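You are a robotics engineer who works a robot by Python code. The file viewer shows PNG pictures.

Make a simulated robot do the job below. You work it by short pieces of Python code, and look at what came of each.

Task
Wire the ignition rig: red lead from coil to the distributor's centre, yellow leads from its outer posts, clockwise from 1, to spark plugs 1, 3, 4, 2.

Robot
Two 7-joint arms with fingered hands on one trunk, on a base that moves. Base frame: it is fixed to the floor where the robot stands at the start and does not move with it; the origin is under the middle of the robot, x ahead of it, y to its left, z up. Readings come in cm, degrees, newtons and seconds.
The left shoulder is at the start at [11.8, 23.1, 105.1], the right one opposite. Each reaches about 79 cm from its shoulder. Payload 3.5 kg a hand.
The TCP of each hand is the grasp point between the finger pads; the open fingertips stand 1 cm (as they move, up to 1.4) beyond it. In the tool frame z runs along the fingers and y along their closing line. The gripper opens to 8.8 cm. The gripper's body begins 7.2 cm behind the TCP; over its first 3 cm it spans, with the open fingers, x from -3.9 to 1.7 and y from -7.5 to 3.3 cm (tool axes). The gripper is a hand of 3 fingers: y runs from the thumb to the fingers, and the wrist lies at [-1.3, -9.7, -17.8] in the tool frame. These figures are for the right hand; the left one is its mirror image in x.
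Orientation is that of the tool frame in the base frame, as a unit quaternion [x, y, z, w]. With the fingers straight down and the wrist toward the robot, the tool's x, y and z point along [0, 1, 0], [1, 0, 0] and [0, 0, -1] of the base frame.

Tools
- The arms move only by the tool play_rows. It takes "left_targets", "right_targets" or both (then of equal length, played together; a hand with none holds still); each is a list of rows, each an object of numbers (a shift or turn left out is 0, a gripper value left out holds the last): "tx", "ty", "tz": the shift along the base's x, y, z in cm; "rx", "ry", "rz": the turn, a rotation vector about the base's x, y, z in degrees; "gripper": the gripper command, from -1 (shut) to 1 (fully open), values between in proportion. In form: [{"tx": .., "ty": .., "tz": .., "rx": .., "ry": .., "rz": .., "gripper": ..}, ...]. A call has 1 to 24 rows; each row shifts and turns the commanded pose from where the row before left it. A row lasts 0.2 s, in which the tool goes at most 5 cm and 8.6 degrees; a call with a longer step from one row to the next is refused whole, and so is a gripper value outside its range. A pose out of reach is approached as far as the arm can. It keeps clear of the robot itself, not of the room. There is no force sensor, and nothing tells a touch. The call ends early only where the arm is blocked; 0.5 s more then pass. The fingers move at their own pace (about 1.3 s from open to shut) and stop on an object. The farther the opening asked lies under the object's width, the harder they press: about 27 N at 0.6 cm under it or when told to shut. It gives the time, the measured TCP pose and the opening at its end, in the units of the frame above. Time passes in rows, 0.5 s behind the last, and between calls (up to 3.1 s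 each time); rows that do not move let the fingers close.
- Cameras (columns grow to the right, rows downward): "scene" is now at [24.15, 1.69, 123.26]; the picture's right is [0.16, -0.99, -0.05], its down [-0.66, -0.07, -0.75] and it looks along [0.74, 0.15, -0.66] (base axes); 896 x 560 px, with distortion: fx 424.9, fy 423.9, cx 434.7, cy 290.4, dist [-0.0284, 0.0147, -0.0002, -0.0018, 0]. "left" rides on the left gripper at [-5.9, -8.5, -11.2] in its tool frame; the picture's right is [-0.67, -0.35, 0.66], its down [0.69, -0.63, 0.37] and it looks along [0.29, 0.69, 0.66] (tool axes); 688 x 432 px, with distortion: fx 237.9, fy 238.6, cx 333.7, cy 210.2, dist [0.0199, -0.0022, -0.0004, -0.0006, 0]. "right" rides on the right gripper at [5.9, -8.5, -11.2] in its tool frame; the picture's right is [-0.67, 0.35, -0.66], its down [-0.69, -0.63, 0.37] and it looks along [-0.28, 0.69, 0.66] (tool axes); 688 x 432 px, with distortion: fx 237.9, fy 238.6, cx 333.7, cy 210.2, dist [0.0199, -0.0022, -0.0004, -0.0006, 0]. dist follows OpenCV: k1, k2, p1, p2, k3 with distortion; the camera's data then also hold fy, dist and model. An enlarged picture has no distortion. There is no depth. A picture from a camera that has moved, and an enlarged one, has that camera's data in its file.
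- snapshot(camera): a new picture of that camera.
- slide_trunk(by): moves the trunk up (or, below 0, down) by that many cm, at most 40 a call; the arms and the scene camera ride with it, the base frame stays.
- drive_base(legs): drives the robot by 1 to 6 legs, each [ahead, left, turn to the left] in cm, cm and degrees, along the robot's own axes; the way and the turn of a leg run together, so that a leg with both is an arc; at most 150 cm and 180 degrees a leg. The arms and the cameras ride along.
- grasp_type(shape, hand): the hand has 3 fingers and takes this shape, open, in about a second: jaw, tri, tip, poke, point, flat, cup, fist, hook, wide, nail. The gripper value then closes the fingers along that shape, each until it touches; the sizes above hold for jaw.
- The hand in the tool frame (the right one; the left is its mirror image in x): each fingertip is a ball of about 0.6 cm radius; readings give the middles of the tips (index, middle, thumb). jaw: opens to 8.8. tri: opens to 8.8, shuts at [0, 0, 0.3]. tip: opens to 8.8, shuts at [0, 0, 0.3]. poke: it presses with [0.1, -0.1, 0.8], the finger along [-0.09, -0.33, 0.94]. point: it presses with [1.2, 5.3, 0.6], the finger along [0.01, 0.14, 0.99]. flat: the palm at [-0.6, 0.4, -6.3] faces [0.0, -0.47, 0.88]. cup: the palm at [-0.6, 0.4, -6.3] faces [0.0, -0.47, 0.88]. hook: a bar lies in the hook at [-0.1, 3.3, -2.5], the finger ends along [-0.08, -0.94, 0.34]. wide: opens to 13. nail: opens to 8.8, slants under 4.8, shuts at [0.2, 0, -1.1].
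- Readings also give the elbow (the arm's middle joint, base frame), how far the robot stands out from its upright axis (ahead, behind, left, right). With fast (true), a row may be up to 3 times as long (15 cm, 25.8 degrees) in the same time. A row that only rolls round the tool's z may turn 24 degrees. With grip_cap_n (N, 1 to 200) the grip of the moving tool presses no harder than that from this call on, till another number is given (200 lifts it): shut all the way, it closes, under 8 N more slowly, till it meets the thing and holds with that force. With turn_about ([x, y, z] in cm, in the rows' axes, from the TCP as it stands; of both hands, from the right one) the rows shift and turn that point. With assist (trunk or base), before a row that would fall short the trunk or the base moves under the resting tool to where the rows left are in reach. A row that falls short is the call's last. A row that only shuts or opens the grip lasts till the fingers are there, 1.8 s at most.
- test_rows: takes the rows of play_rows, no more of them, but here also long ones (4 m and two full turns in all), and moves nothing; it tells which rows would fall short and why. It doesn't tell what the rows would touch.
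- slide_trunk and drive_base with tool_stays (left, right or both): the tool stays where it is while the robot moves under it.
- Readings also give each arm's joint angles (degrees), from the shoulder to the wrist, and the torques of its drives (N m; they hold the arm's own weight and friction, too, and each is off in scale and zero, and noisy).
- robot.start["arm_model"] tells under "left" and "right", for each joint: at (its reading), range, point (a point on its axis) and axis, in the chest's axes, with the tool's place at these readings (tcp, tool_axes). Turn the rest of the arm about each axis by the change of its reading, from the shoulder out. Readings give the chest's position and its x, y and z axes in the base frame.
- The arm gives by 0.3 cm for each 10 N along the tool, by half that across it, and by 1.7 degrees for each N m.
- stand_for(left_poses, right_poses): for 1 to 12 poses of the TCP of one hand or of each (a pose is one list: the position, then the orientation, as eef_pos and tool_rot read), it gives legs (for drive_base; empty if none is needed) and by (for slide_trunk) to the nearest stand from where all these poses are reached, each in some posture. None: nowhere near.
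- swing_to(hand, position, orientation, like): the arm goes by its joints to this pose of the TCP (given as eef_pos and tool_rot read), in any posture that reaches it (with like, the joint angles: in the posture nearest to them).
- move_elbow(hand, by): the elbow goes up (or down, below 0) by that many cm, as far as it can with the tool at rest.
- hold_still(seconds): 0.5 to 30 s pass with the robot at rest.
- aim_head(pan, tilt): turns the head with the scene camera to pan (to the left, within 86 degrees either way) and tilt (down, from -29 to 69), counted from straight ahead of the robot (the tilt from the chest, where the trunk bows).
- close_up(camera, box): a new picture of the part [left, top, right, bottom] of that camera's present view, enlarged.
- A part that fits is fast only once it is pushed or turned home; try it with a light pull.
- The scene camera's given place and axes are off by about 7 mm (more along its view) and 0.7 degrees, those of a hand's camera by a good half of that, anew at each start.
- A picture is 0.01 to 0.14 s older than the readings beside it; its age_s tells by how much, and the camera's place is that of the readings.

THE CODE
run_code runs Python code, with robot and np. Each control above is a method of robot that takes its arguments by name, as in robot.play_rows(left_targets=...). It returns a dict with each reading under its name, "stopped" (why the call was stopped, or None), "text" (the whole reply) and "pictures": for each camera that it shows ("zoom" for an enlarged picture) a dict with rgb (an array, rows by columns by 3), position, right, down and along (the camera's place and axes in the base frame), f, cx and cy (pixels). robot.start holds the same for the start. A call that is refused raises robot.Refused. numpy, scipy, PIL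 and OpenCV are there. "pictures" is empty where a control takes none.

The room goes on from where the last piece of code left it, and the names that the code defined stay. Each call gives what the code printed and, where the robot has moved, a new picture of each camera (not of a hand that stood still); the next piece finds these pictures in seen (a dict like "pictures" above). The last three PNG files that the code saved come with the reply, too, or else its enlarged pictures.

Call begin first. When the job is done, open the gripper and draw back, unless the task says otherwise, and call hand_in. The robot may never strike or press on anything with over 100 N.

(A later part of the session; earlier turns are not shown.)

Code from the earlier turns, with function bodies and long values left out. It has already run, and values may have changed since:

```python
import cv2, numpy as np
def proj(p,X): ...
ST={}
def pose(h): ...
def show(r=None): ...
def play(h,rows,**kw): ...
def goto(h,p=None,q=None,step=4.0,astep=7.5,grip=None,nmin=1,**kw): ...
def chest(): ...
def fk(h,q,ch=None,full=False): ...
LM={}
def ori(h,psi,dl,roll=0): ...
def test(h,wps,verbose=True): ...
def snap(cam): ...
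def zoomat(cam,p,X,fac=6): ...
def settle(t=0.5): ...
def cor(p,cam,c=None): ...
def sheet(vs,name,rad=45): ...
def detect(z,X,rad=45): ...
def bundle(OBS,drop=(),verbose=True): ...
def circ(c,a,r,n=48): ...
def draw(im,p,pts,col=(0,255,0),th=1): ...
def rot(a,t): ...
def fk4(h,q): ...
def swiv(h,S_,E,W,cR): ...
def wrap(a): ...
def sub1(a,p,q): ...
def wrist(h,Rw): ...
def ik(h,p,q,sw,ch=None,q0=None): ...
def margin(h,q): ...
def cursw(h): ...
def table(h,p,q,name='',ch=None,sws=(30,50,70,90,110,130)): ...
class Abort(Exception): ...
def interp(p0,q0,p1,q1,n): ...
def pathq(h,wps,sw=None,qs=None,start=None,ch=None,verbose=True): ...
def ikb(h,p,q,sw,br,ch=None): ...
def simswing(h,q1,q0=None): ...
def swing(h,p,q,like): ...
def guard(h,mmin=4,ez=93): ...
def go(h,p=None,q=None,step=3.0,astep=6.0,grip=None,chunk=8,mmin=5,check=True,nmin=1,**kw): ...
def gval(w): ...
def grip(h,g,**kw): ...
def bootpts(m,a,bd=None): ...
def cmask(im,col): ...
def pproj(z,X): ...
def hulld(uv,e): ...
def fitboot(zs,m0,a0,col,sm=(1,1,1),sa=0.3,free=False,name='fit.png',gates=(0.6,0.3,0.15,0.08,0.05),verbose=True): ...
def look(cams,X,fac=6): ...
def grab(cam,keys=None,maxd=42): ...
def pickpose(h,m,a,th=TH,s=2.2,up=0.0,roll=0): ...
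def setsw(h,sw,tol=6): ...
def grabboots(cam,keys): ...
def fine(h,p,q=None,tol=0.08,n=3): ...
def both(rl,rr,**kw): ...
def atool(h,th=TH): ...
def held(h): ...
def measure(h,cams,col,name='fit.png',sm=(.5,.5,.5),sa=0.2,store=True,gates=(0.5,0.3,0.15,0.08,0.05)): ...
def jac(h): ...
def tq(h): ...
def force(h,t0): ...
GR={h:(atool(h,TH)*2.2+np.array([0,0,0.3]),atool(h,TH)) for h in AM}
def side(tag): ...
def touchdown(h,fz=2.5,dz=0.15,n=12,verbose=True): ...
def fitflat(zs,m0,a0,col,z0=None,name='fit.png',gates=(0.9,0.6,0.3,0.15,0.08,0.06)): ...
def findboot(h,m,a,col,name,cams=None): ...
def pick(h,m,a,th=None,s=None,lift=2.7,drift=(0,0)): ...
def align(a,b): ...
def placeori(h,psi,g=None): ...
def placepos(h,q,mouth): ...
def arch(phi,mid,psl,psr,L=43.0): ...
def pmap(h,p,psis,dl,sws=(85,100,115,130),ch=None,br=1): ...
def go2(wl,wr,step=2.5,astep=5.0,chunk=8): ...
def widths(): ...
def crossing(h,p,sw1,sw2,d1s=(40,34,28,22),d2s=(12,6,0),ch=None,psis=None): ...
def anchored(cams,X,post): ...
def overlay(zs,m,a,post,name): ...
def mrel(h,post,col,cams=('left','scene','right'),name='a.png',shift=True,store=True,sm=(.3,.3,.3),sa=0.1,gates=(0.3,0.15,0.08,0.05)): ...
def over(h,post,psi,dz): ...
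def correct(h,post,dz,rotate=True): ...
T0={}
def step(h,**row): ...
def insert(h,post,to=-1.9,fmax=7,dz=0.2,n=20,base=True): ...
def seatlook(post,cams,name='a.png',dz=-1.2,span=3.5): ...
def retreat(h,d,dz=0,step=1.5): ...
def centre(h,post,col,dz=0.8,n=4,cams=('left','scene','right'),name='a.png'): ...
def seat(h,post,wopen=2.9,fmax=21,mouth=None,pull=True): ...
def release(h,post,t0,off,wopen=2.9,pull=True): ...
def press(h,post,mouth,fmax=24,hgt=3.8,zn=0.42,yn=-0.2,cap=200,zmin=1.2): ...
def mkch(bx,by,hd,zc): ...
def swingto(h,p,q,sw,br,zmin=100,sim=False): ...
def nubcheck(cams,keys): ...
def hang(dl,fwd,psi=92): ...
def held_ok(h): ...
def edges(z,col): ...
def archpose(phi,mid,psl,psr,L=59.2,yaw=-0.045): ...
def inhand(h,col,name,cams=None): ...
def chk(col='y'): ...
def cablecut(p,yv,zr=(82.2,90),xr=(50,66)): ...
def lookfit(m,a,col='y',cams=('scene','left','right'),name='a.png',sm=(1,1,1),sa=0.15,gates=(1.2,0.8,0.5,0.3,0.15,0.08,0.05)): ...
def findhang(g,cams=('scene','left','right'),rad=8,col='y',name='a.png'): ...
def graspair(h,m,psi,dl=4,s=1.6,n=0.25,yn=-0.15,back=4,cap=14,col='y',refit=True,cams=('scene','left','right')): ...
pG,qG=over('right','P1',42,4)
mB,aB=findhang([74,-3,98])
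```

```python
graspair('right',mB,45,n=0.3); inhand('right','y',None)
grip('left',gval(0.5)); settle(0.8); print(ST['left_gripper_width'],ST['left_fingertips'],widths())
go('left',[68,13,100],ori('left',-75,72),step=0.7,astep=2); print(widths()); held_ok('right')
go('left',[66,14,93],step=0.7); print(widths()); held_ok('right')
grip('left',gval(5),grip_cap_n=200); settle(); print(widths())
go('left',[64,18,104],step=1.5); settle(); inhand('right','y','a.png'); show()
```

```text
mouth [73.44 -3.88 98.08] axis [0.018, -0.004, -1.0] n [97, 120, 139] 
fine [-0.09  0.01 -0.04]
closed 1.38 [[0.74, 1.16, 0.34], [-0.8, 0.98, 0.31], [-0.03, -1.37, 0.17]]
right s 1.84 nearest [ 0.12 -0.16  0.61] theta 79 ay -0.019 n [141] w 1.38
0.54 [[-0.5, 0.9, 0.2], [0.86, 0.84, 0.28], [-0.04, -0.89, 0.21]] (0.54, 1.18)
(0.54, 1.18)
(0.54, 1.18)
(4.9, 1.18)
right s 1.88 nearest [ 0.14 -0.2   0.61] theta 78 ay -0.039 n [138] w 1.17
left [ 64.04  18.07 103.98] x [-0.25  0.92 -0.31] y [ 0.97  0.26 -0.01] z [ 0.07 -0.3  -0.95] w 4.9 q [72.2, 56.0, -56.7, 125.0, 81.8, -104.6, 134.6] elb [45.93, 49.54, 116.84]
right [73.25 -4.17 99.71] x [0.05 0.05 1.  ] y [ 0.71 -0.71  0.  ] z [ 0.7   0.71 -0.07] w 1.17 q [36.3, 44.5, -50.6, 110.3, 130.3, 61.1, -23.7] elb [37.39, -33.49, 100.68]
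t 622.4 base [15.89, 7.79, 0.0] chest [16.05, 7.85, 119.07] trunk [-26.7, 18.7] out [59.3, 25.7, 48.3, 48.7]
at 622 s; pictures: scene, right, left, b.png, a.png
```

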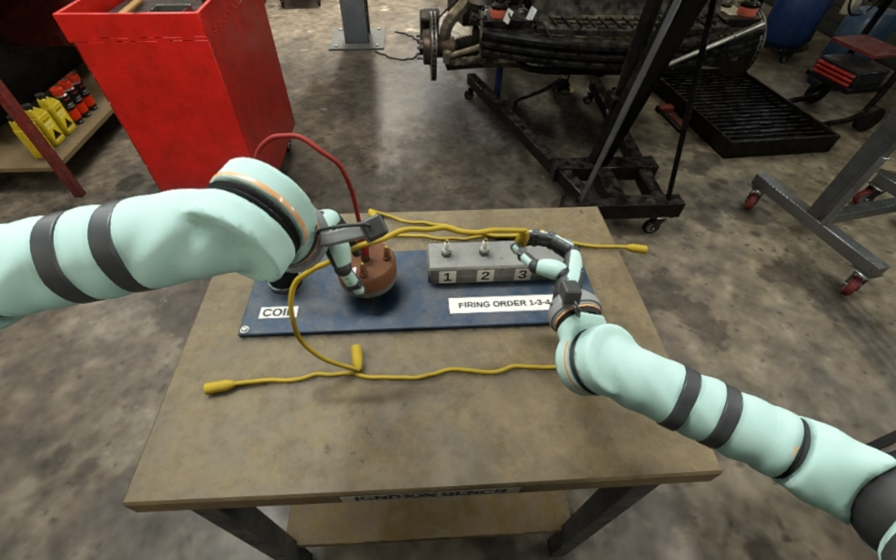

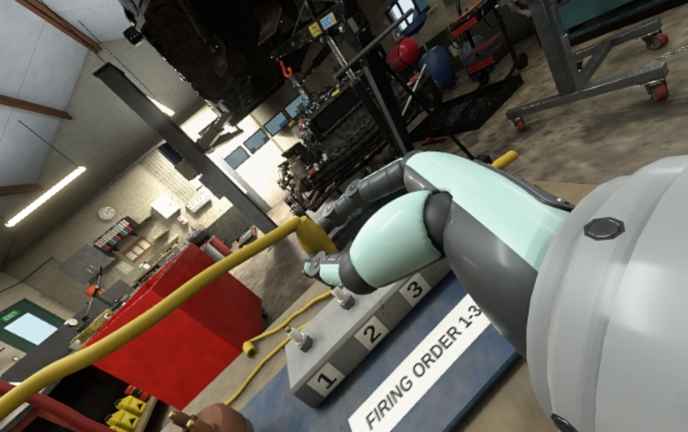

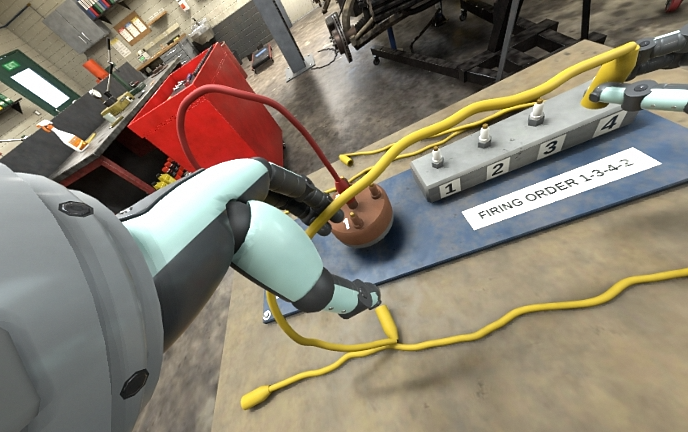

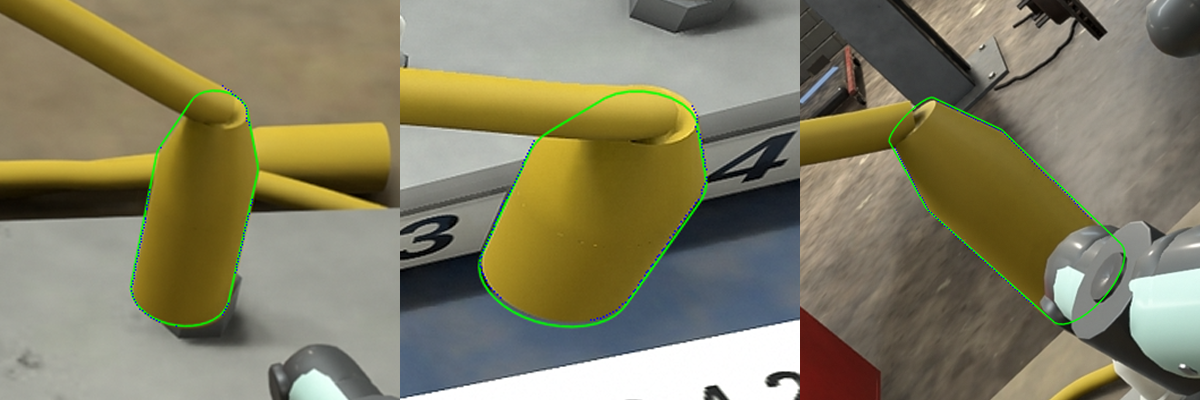

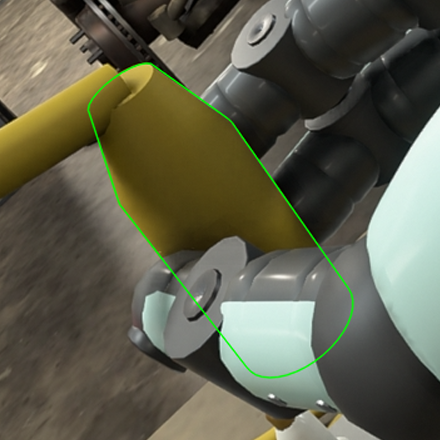

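```python
go('left',[64.5,18,101],step=1); grip('left',gval(0.5)); settle(0.8); print(widths())
pG,qG=over('right','P1',42,3)
go2(([65,19,99],ori('left',-65,68)),([78.5,1,97.5],qG),step=0.6,astep=2); print(widths()); held_ok('right')
go2(([66,20,97],ori('left',-57,66)),(pG,qG),step=0.6,astep=2); print(widths()); held_ok('right'); settle()
_=mrel('right','P1','y',gates=(0.5,0.3,0.15,0.08,0.05)); show()
```

```text
(0.44, 1.17)
(0.44, 1.17)
(0.44, 1.23)
    left nub offset cm [-0.194, -0.091] area 1.52
mouth [83.26  6.25 93.49] axis [0.002, 0.008, -1.0] n [131, 71, 105] 
right ['left', 'scene', 'right'] s 1.86 nearest [ 0.08 -0.29  0.29] theta 77 | mouth-nub [-0.35 -0.1   3.03] tilt 0.5 w 1.23
left [66.05 20.04 97.17] x [-0.5   0.77 -0.41] y [0.84 0.55 0.  ] z [ 0.23 -0.34 -0.91] w 0.44 q [62.6, 51.8, -60.6, 122.0, 66.3, -108.2, 153.9] elb [45.0, 49.39, 111.66]
right [83.23  5.82 95.35] x [0.14 0.17 0.98] y [ 0.67 -0.74  0.03] z [ 0.73  0.65 -0.21] w 1.23 q [53.0, 21.2, -55.3, 74.8, 133.5, 58.7, -28.3] elb [44.9, -20.44, 100.91]
t 633.7 base [15.89, 7.79, 0.0] chest [16.13, 7.9, 119.07] trunk [-26.7, 18.7] out [69.2, 25.7, 47.8, 35.9]
at 634 s; pictures: scene, right, left, a.png
```

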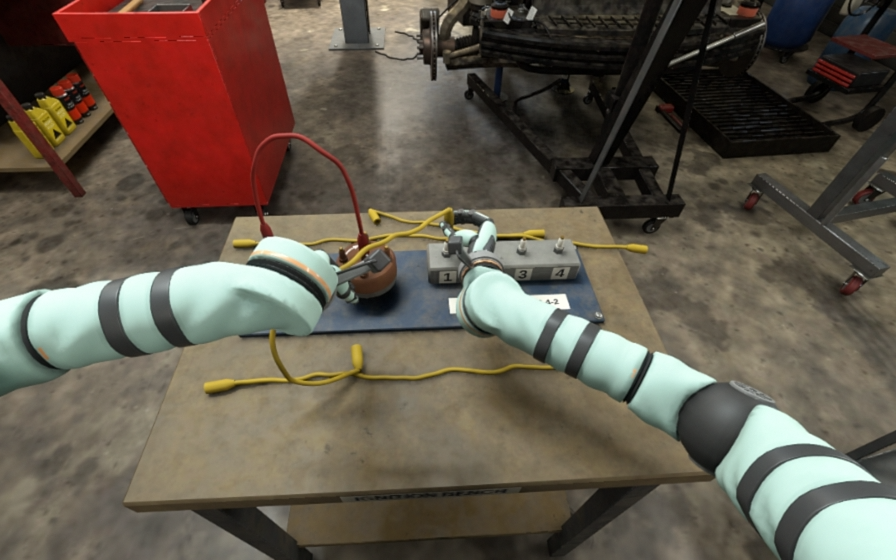

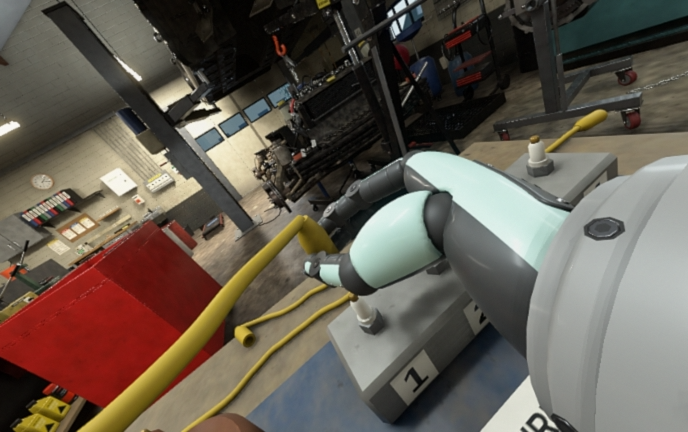

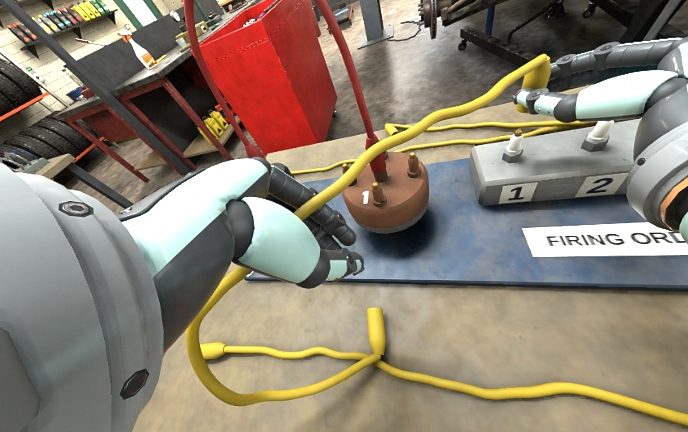

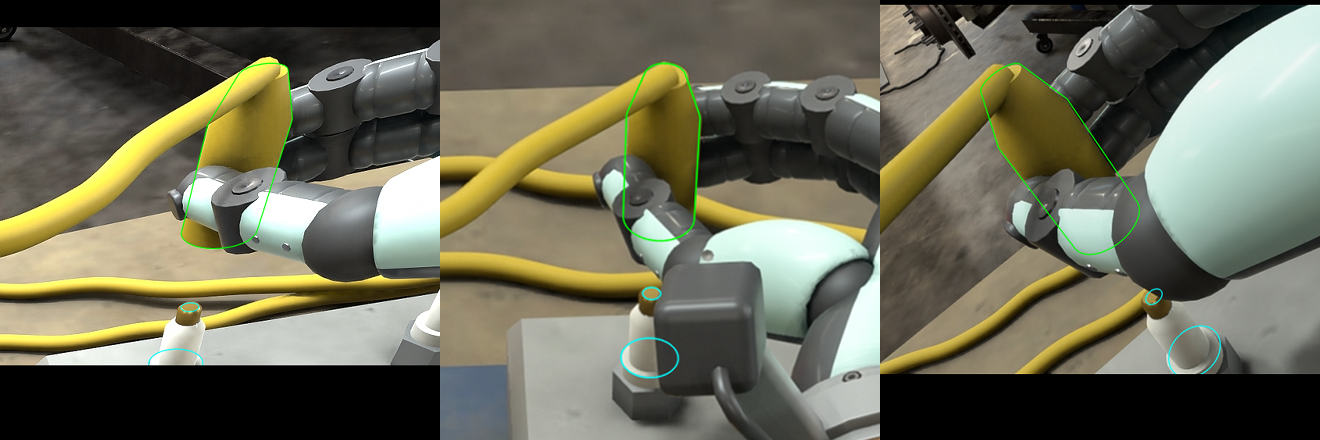

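```python
show()
```

```text
left [66.05 20.04 97.17] x [-0.5   0.77 -0.41] y [0.84 0.55 0.  ] z [ 0.23 -0.34 -0.91] w 0.44 q [62.6, 51.8, -60.6, 122.0, 66.3, -108.2, 153.9] elb [45.0, 49.39, 111.66]
right [83.23  5.82 95.35] x [0.14 0.17 0.98] y [ 0.67 -0.74  0.03] z [ 0.73  0.65 -0.21] w 1.23 q [53.0, 21.2, -55.3, 74.8, 133.5, 58.7, -28.3] elb [44.9, -20.44, 100.91]
t 633.7 base [15.89, 7.79, 0.0] chest [16.13, 7.9, 119.07] trunk [-26.7, 18.7] out [69.2, 25.7, 47.8, 35.9]
at 634 s; pictures: none, as the robot has not moved
```

```python
print(centre('right','P1','y',dz=0.8,n=3))
show()
```

```text
mouth [83.67  6.37 91.23] axis [-0.088, 0.024, -0.996] n [133, 16, 79] 
right ['left', 'scene', 'right'] s 1.85 nearest [ 0.11 -0.2   0.5 ] theta 81 | mouth-nub [0.06 0.02 0.77] tilt 5.3 w 1.23
mouth [83.59  6.49 91.35] axis [0.025, 0.002, -1.0] n [140, 9, 106] 
right ['left', 'scene', 'right'] s 1.76 nearest [ 0.1  -0.29  0.39] theta 80 | mouth-nub [-0.02  0.15  0.89] tilt 1.4 w 1.24
mouth [83.74  6.21 91.12] axis [0.03, -0.026, -0.999] n [139, 13, 117] 
right ['left', 'scene', 'right'] s 1.93 nearest [ 0.09 -0.13  0.5 ] theta 81 | mouth-nub [ 0.13 -0.13  0.66] tilt 2.3 w 1.22
False
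left [66.05 20.04 97.17] x [-0.5   0.77 -0.41] y [0.84 0.55 0.  ] z [ 0.23 -0.34 -0.91] w 0.44 q [62.6, 51.8, -60.6, 121.9, 66.3, -108.2, 153.9] elb [45.0, 49.39, 111.66]
right [83.39  5.83 93.05] x [0.05 0.19 0.98] y [ 0.66 -0.74  0.11] z [ 0.75  0.65 -0.16] w 1.22 q [51.0, 18.0, -56.0, 67.4, 120.4, 54.9, -17.6] elb [44.13, -19.08, 99.53]
t 638.1 base [15.89, 7.79, 0.0] chest [16.13, 7.9, 119.07] trunk [-26.7, 18.7] out [69.3, 25.7, 47.8, 34.7]
at 638 s; pictures: scene, right, a.png
```

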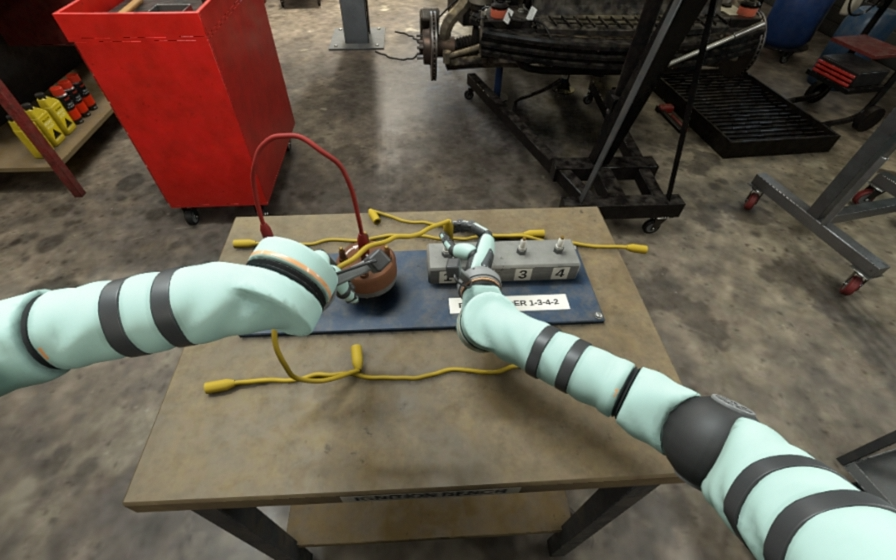

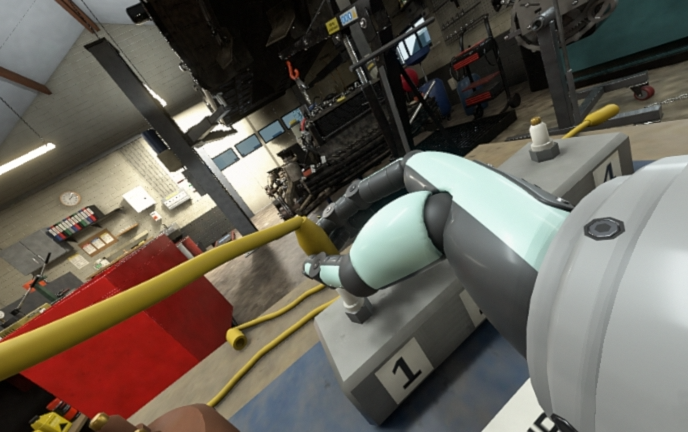

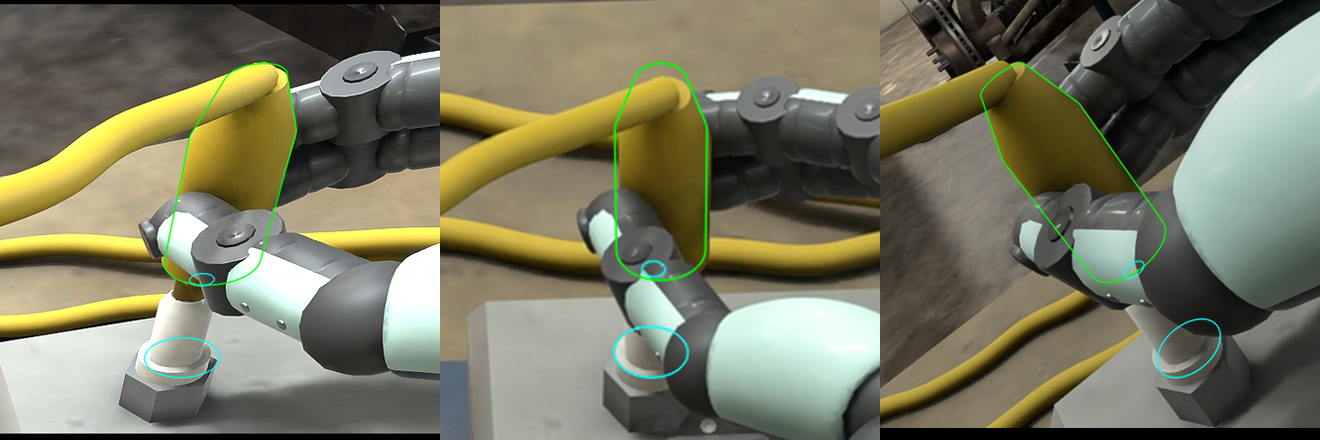

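```python
step('right',tz=0.7);step('right',tz=0.7); settle()
m,a=mrel('right','P1','y')
zs=anchored(('left','scene','right'),m-a,'P1')
for z in zs: print(z['cam'],z.get('nub'),((LM['P1']-z['position'])@z['along'])/z['f'])
```

```text
    left nub offset cm [-0.174, -0.108] area 1.76
    right nub offset cm [-0.12, -0.002] area 1.17
mouth [83.6   6.15 92.5 ] axis [0.011, 0.001, -1.0] n [134, 51, 115] 
right ['left', 'scene', 'right'] s 1.91 nearest [ 0.08 -0.13  0.37] theta 80 | mouth-nub [-0.01 -0.2   2.04] tilt 0.6 w 1.25
    left nub offset cm [-0.175, -0.107] area 1.78
    right nub offset cm [-0.117, -0.003] area 1.16
left (np.float64(-7.444088651682705), np.float64(-4.546238515445793)) 0.02345317037265875
scene None 0.02932727358547729
right (np.float64(-5.8958559543837055), np.float64(-0.1727511170802245)) 0.019846919014970894
at 640 s; pictures: scene, right, a.png
```

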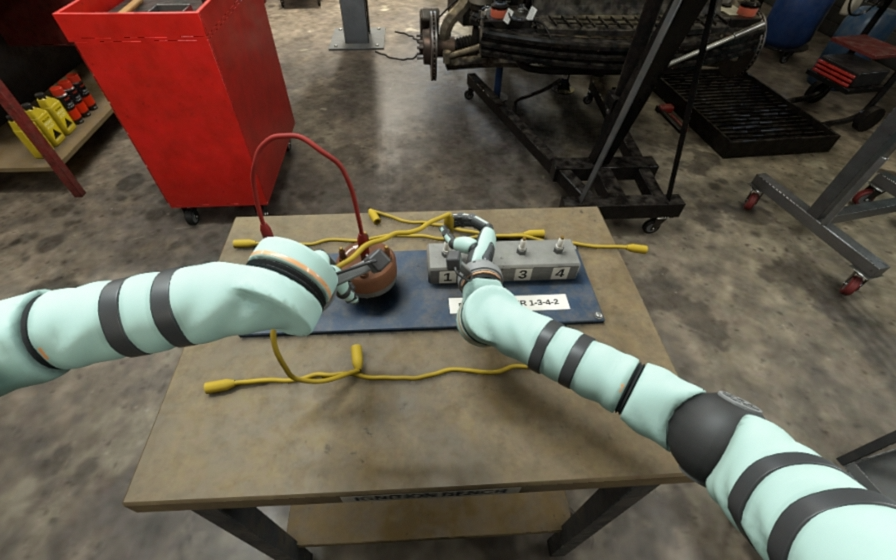

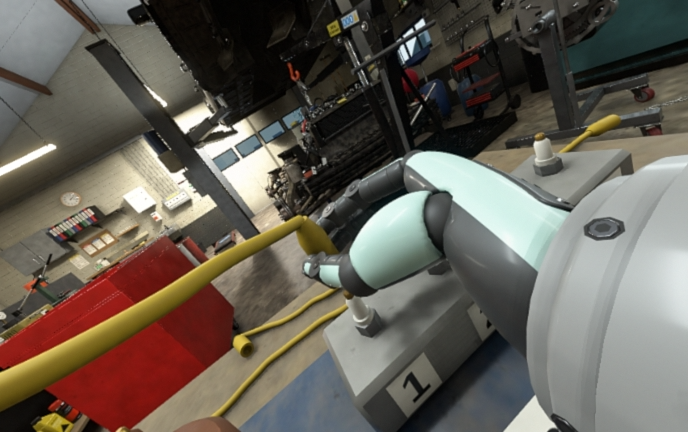

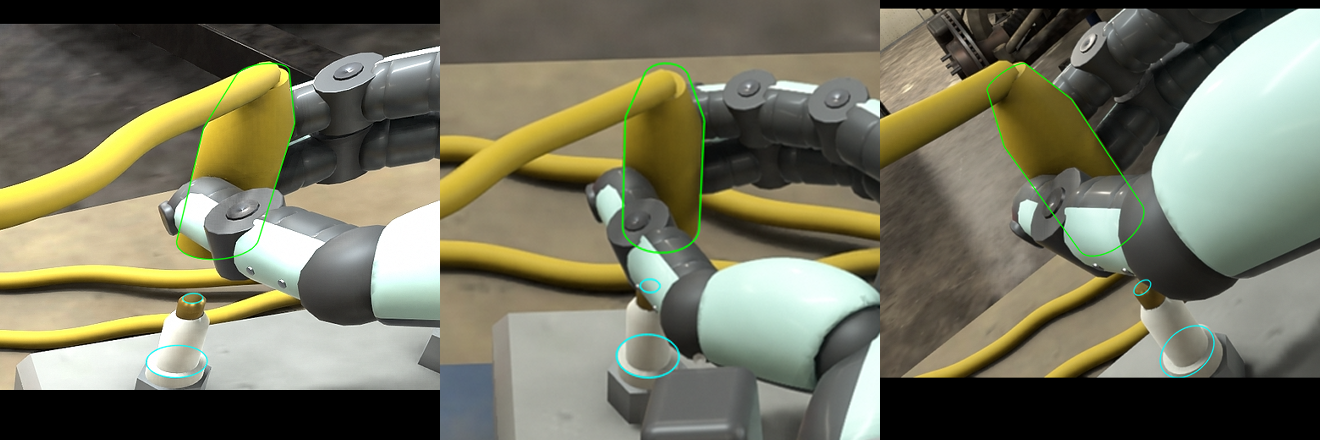

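```python
correct('right','P1',1.9,rotate=False); m,a=mrel('right','P1','y')
correct('right','P1',0.6,rotate=False)
insert('right','P1',fmax=7.5)
zs=seatlook('P1',('left','scene','right'),name='b.png',dz=0.3,span=7)
show()
```

```text
left nub offset cm [-0.173, -0.11] area 1.77
mouth [83.54  6.34 92.48] axis [0.067, -0.017, -0.998] n [131, 76, 117] 
right ['left', 'scene', 'right'] s 1.91 nearest [ 0.09 -0.34  0.33] theta 79 | mouth-nub [-0.07 -0.01  2.02] tilt 4.0 w 1.25
   [-0.03  0.04  0.46] [-0.  0. -0.] 1.25
   [-0.04  0.03  0.2 ] [-0.02 -0.8   0.23] 1.25
   [-0.08  0.02 -0.14] [-1.09 -0.49  0.71] 1.25
   [ 0.03  0.   -0.26] [ 0.26 -0.56  0.34] 1.25
   [-0.06 -0.11 -0.33] [ 0.33 -0.22  0.25] 1.25
   [ 0.01  0.01 -0.59] [ 0.12 -0.41  0.58] 1.25
   [-0.13  0.04 -0.71] [-0.87 -1.53  1.94] 1.25
   [-0.02 -0.03 -0.85] [-1.94 -1.42  3.51] 1.25
   [ 0.02 -0.04 -0.99] [-1.12 -1.67  5.17] 1.26
   [-0.02 -0.07 -1.27] [ 0.07 -1.05  4.2 ] 1.05
   [ 0.02 -0.02 -1.46] [-2.54 -2.86  6.99] 1.11
   [ 0.15  0.   -1.57] [-2.11 -2.24  9.16] 1.1
left [65.99 20.03 97.2 ] x [-0.5   0.77 -0.41] y [0.84 0.55 0.  ] z [ 0.23 -0.34 -0.91] w 0.44 q [62.5, 51.7, -60.6, 121.8, 66.1, -108.1, 153.7] elb [45.0, 49.39, 111.66]
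right [83.61  5.9  90.8 ] x [0.05 0.19 0.98] y [ 0.66 -0.74  0.11] z [ 0.75  0.64 -0.16] w 1.1 q [51.2, 15.8, -57.8, 61.2, 116.3, 53.4, -10.8] elb [44.47, -17.85, 99.49]
t 649.0 base [15.89, 7.79, 0.0] chest [16.02, 7.86, 119.19] trunk [-26.7, 18.7] out [69.4, 25.7, 47.8, 33.5]
at 649 s; pictures: scene, right, a.png, b.png
```

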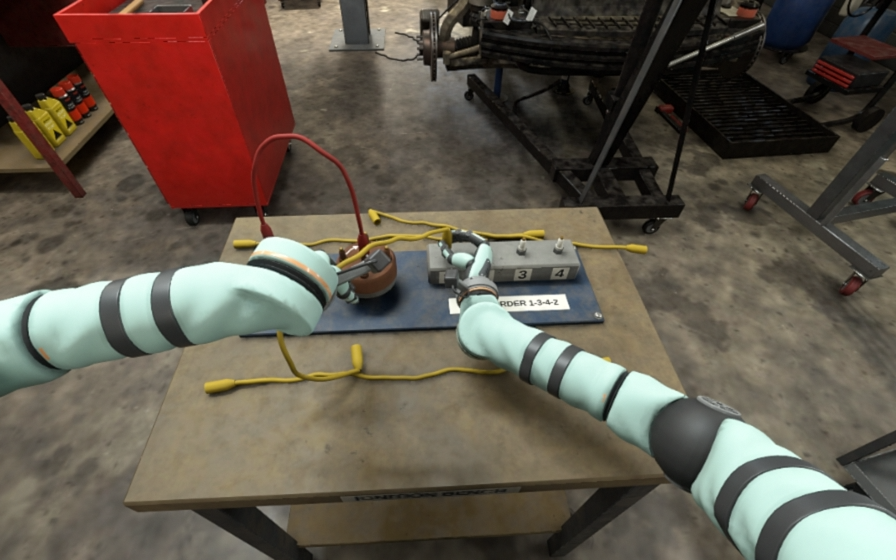

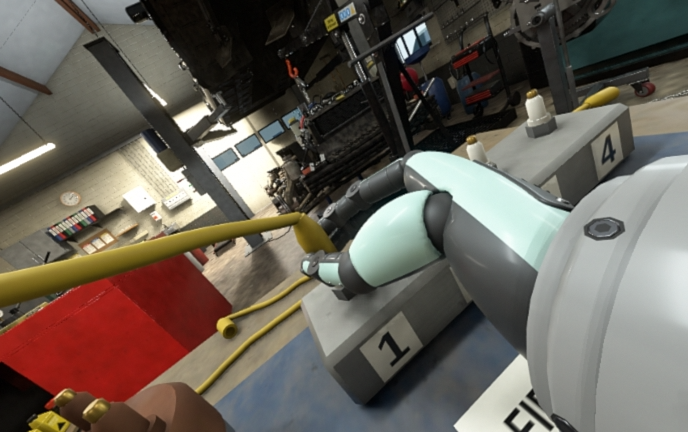

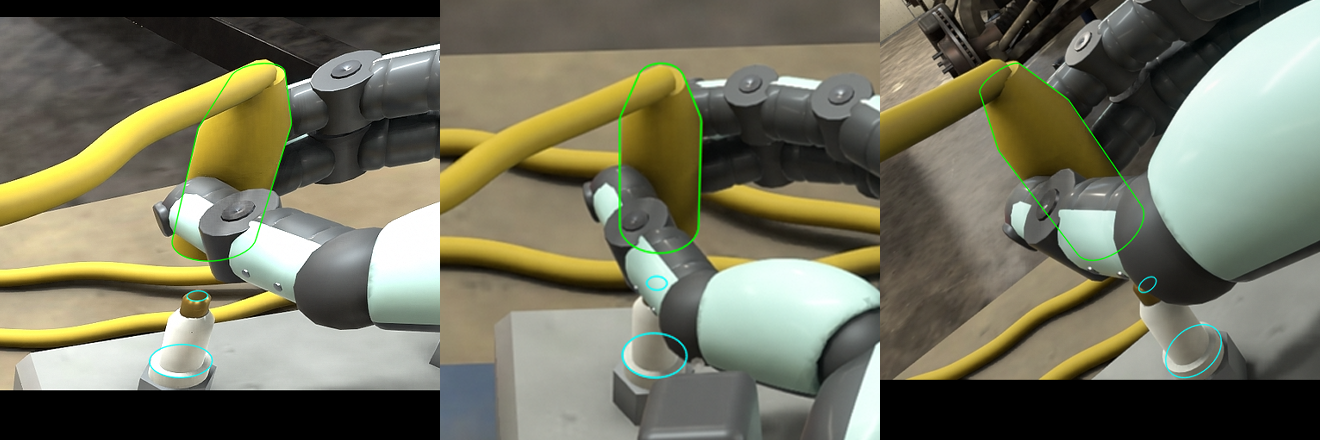

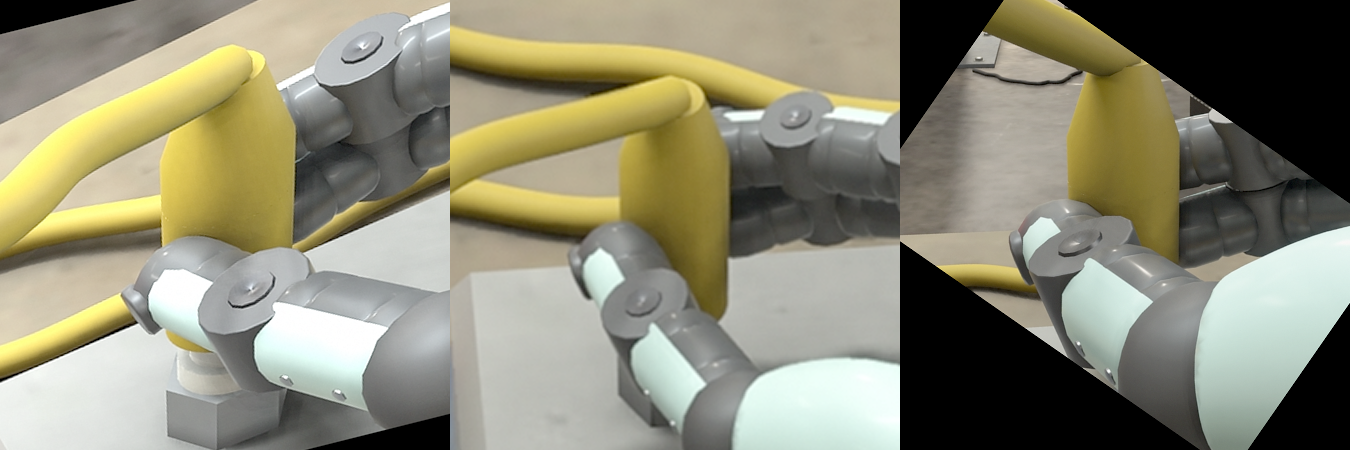

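```python
h='right'
for i in range(6):
    step(h,tz=0.12); F=force(h,T0[h]); print(F)
    if F[2]<1.5: break
grip(h,gval(2.9)); settle()
zs=seatlook('P1',('left','scene','right'),name='b.png',dz=0.3,span=7)
for z in zs: pass
m,a=fitboot(zs,LM['P1']+[0,0,-1.3],np.array([0,0,-1.]),'y',sm=(.3,.3,.3),sa=0.05,gates=(0.3,0.15,0.08,0.05),name='a.png'); print(m-LM['P1'])
show()
```

```text
[-0.71 -0.59  6.66]
[-2.82 -0.5   4.57]
[-0.64 -0.28  3.48]
[0.38 0.06 0.95]
mouth [82.91  6.56 89.58] axis [-0.096, 0.017, -0.995] n [146, 18, 106] 
[-0.7   0.21 -0.87]
left [66.05 20.05 97.18] x [-0.5   0.77 -0.41] y [0.84 0.55 0.  ] z [ 0.23 -0.34 -0.91] w 0.44 q [62.5, 51.8, -60.6, 121.9, 66.2, -108.2, 153.8] elb [45.0, 49.39, 111.66]
right [83.61  6.   90.95] x [0.05 0.19 0.98] y [ 0.66 -0.74  0.11] z [ 0.75  0.65 -0.16] w 2.78 q [51.1, 16.1, -57.6, 62.2, 117.0, 53.7, -11.9] elb [43.98, -18.23, 99.42]
t 652.6 base [15.89, 7.79, 0.0] chest [16.16, 7.99, 119.15] trunk [-26.7, 18.7] out [70.0, 25.7, 47.8, 33.7]
at 653 s; pictures: scene, right, b.png, a.png
```

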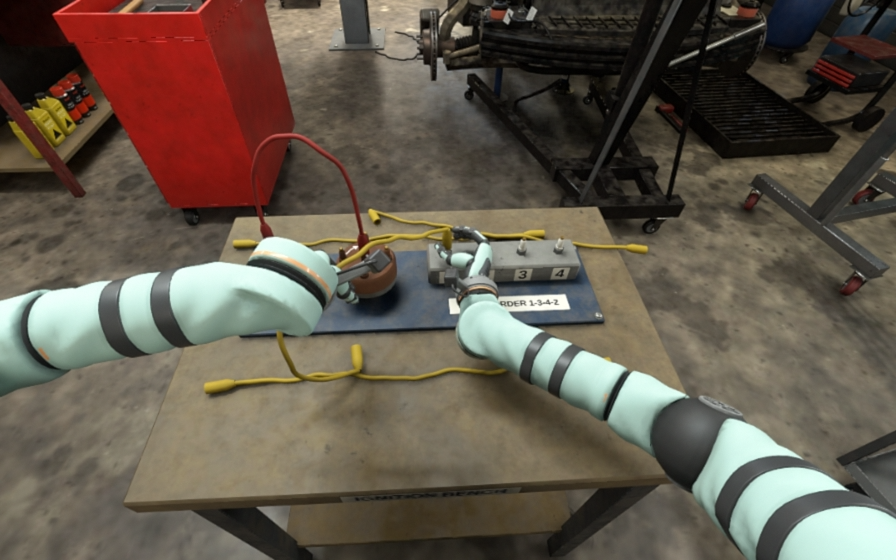

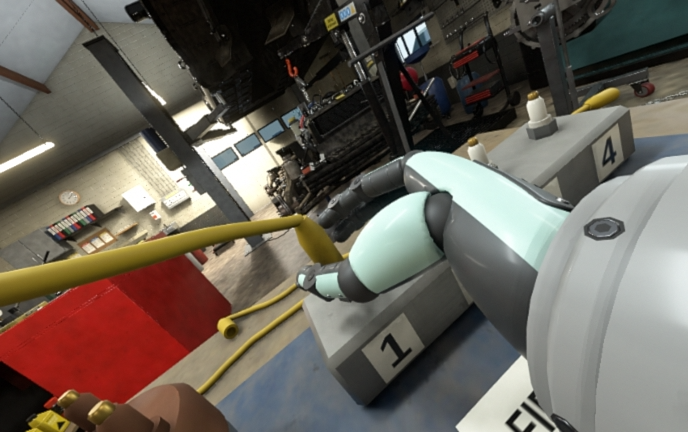

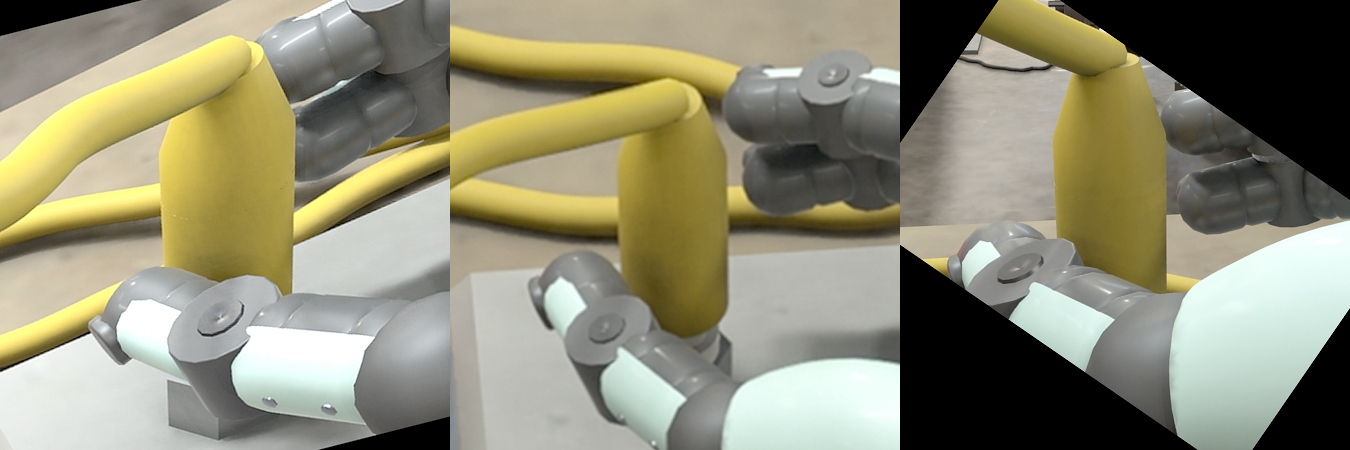

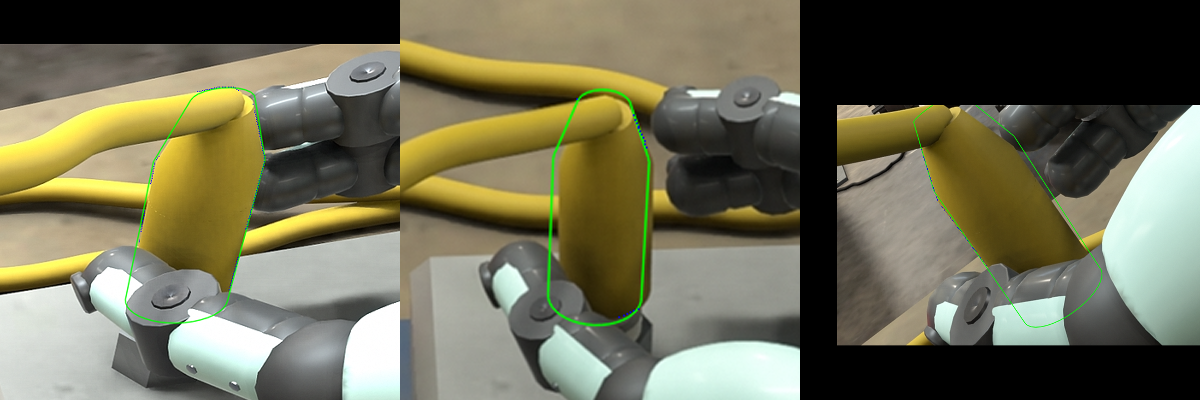

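```python
t0,off=press('right','P1',-1.3,fmax=24)
zs=seatlook('P1',('left','scene','right'),name='b.png',dz=0.3,span=7)
```

```text
fine [-0.05 -0.02  0.1 ]
0.38 [[0.86, 0.41, 0.28], [-0.69, 0.78, 0.35], [-0.01, -1.1, 0.21]] [-0.26 -1.03  3.07]
   [-0.21 -0.06  2.37] [-2.72 -3.13  7.12] tool [ 1.31 -5.19] 0.43
   [-0.1  -0.05  2.32] [-4.6  -3.78  9.46] tool [ 0.8  -7.39] 0.46
   [-0.11 -0.02  2.15] [-5.18 -4.09 11.6 ] tool [ 0.9  -8.36] 0.5
   [ 0.05 -0.02  2.19] [-4.32 -3.47 13.68] tool [ 1.24 -7.66] 0.51
   [-0.   -0.01  2.14] [-5.7  -4.88 17.44] tool [  1.79 -10.2 ] 0.41
   [-0.18 -0.05  1.88] [-4.72 -4.09 14.22] tool [ 1.49 -8.44] 0.37
   [-0.12 -0.09  1.7 ] [-6.43 -5.83 17.4 ] tool [  2.01 -11.35] 0.3
   [-0.08 -0.15  1.46] [-8.85 -7.42 17.45] tool [  1.58 -14.19] 0.3
   [ 0.04 -0.14  1.45] [-8.16 -7.95 18.72] tool [  2.57 -14.21] 0.45
   [-0.03  0.02  1.2 ] [-6.17 -8.64 19.74] tool [  4.52 -13.34] 0.48
   [-0.03 -0.1   1.16] [ -7.86 -10.24  21.71] tool [  4.8  -15.95] 0.54
at 667 s; pictures: scene, right, b.png
```

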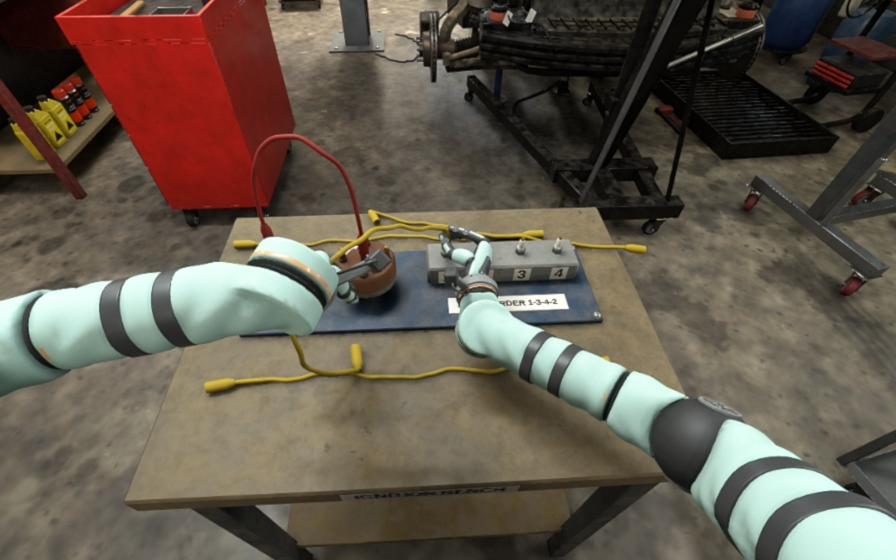

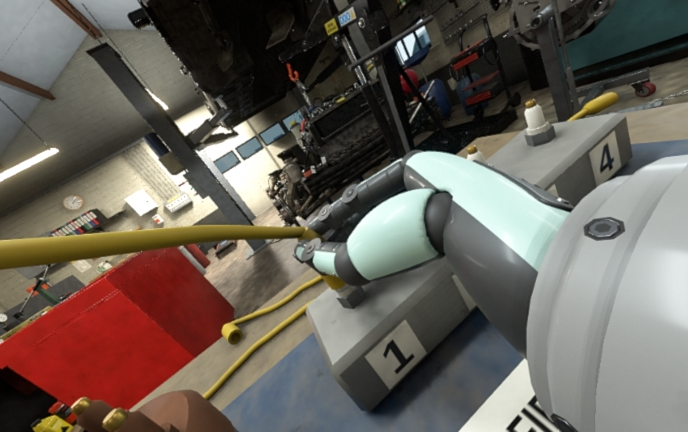

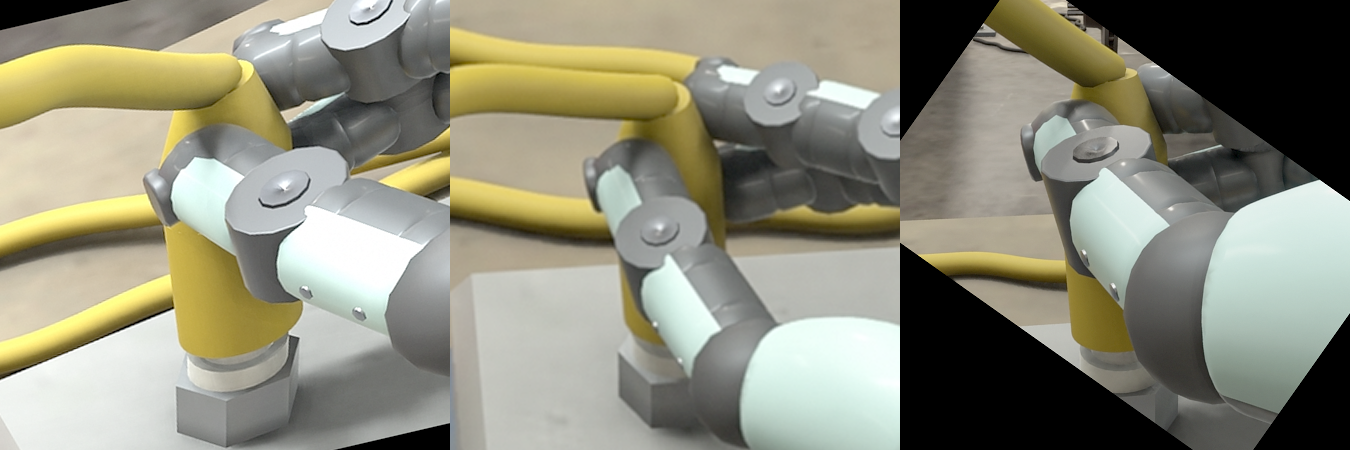

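```python
release('right','P1',t0,off)
zs=seatlook('P1',('left','scene','right'),name='b.png',dz=0.3,span=7)
zs=seatlook('P1',('left','scene','right'),name='a.png',dz=-1.7,span=3)
show()
```

```text
pull [ 0.03 -0.04  1.83] [-2.26 -8.08 -2.89]
left [66.06 19.92 96.9 ] x [-0.5   0.77 -0.41] y [0.84 0.55 0.  ] z [ 0.22 -0.34 -0.91] w 0.44 q [62.5, 51.8, -60.6, 121.9, 66.2, -108.2, 153.9] elb [45.0, 49.39, 111.66]
right [83.62  6.18 92.37] x [0.04 0.19 0.98] y [ 0.66 -0.74  0.11] z [ 0.75  0.64 -0.16] w 2.92 q [51.1, 16.4, -56.0, 64.5, 118.8, 54.0, -15.6] elb [44.07, -18.11, 99.48]
t 673.3 base [15.89, 7.79, 0.0] chest [16.16, 7.95, 119.07] trunk [-26.7, 18.7] out [70.1, 25.7, 47.8, 33.9]
at 673 s; pictures: scene, right, b.png, a.png
```

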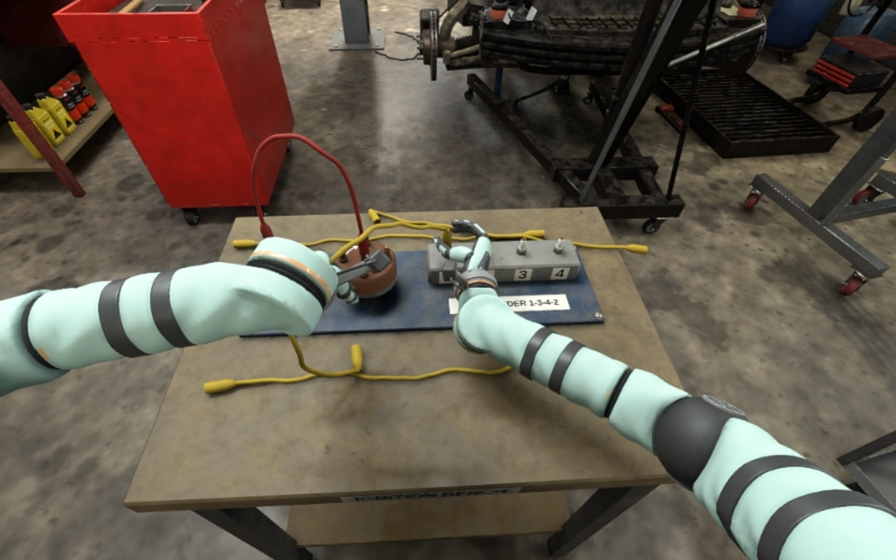

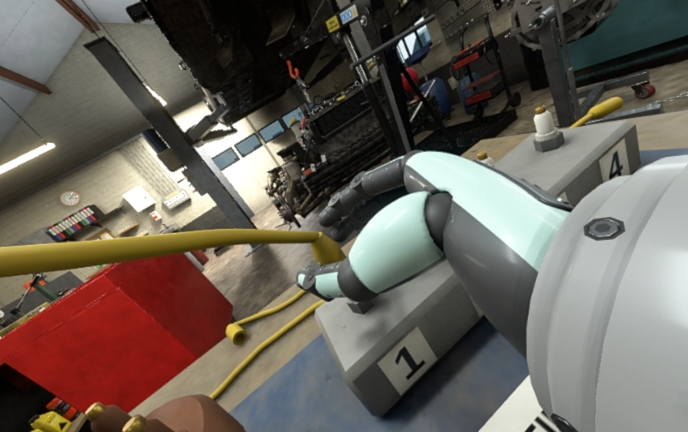

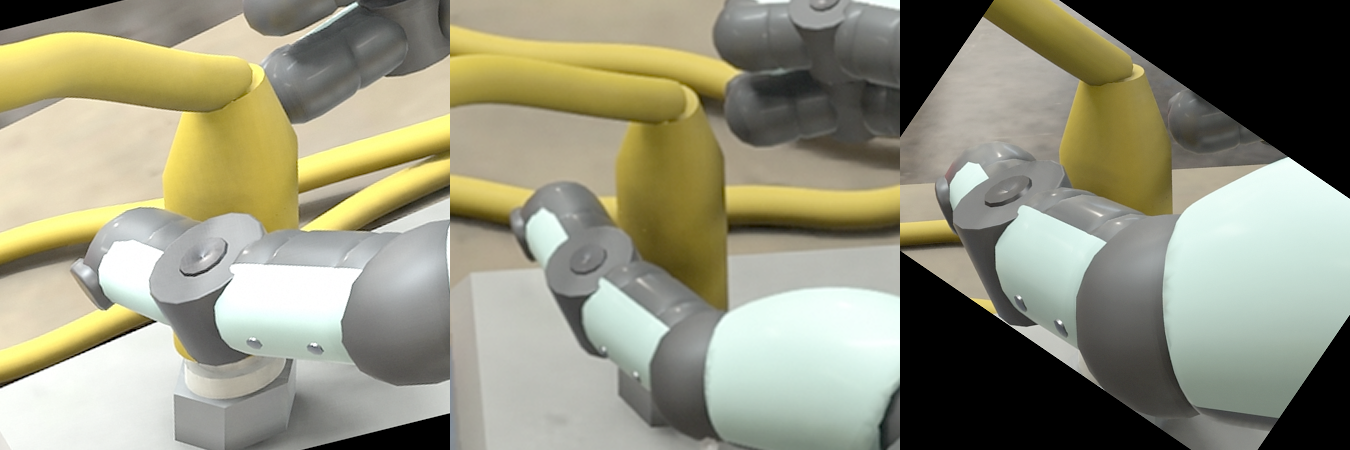

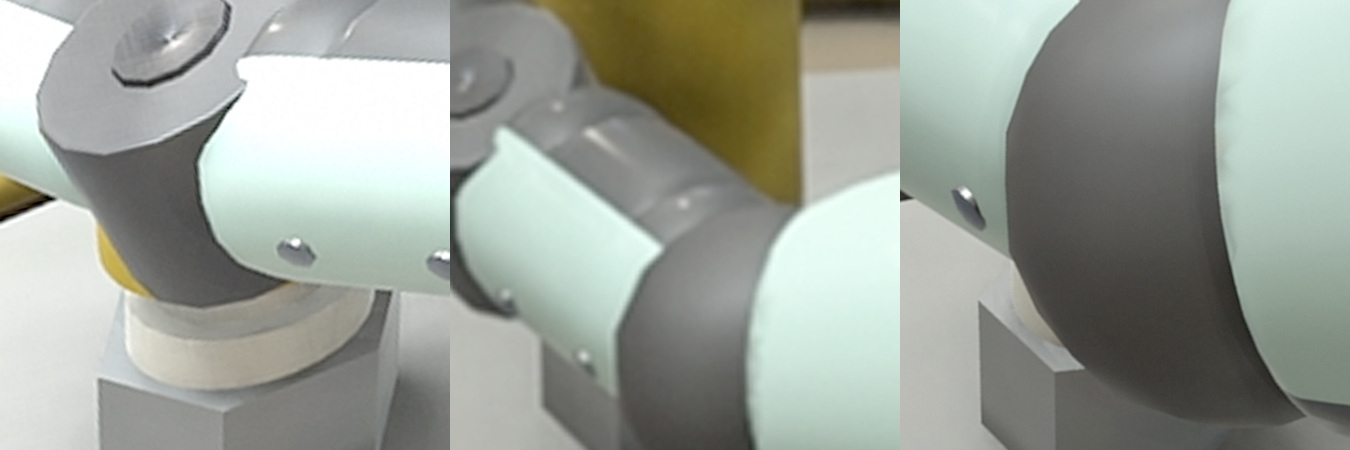

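```python
p,q=pose('right'); P_P1=(p.copy(),q)
go('right',p-q.apply([0,0,4.0]),step=1.0,check=False); settle()
zs=seatlook('P1',('left','scene','right'),name='b.png',dz=0.3,span=7)
zs=seatlook('P1',('left','scene','right'),name='a.png',dz=-1.7,span=3)
```

```text
at 675 s; pictures: scene, right, b.png, a.png
```

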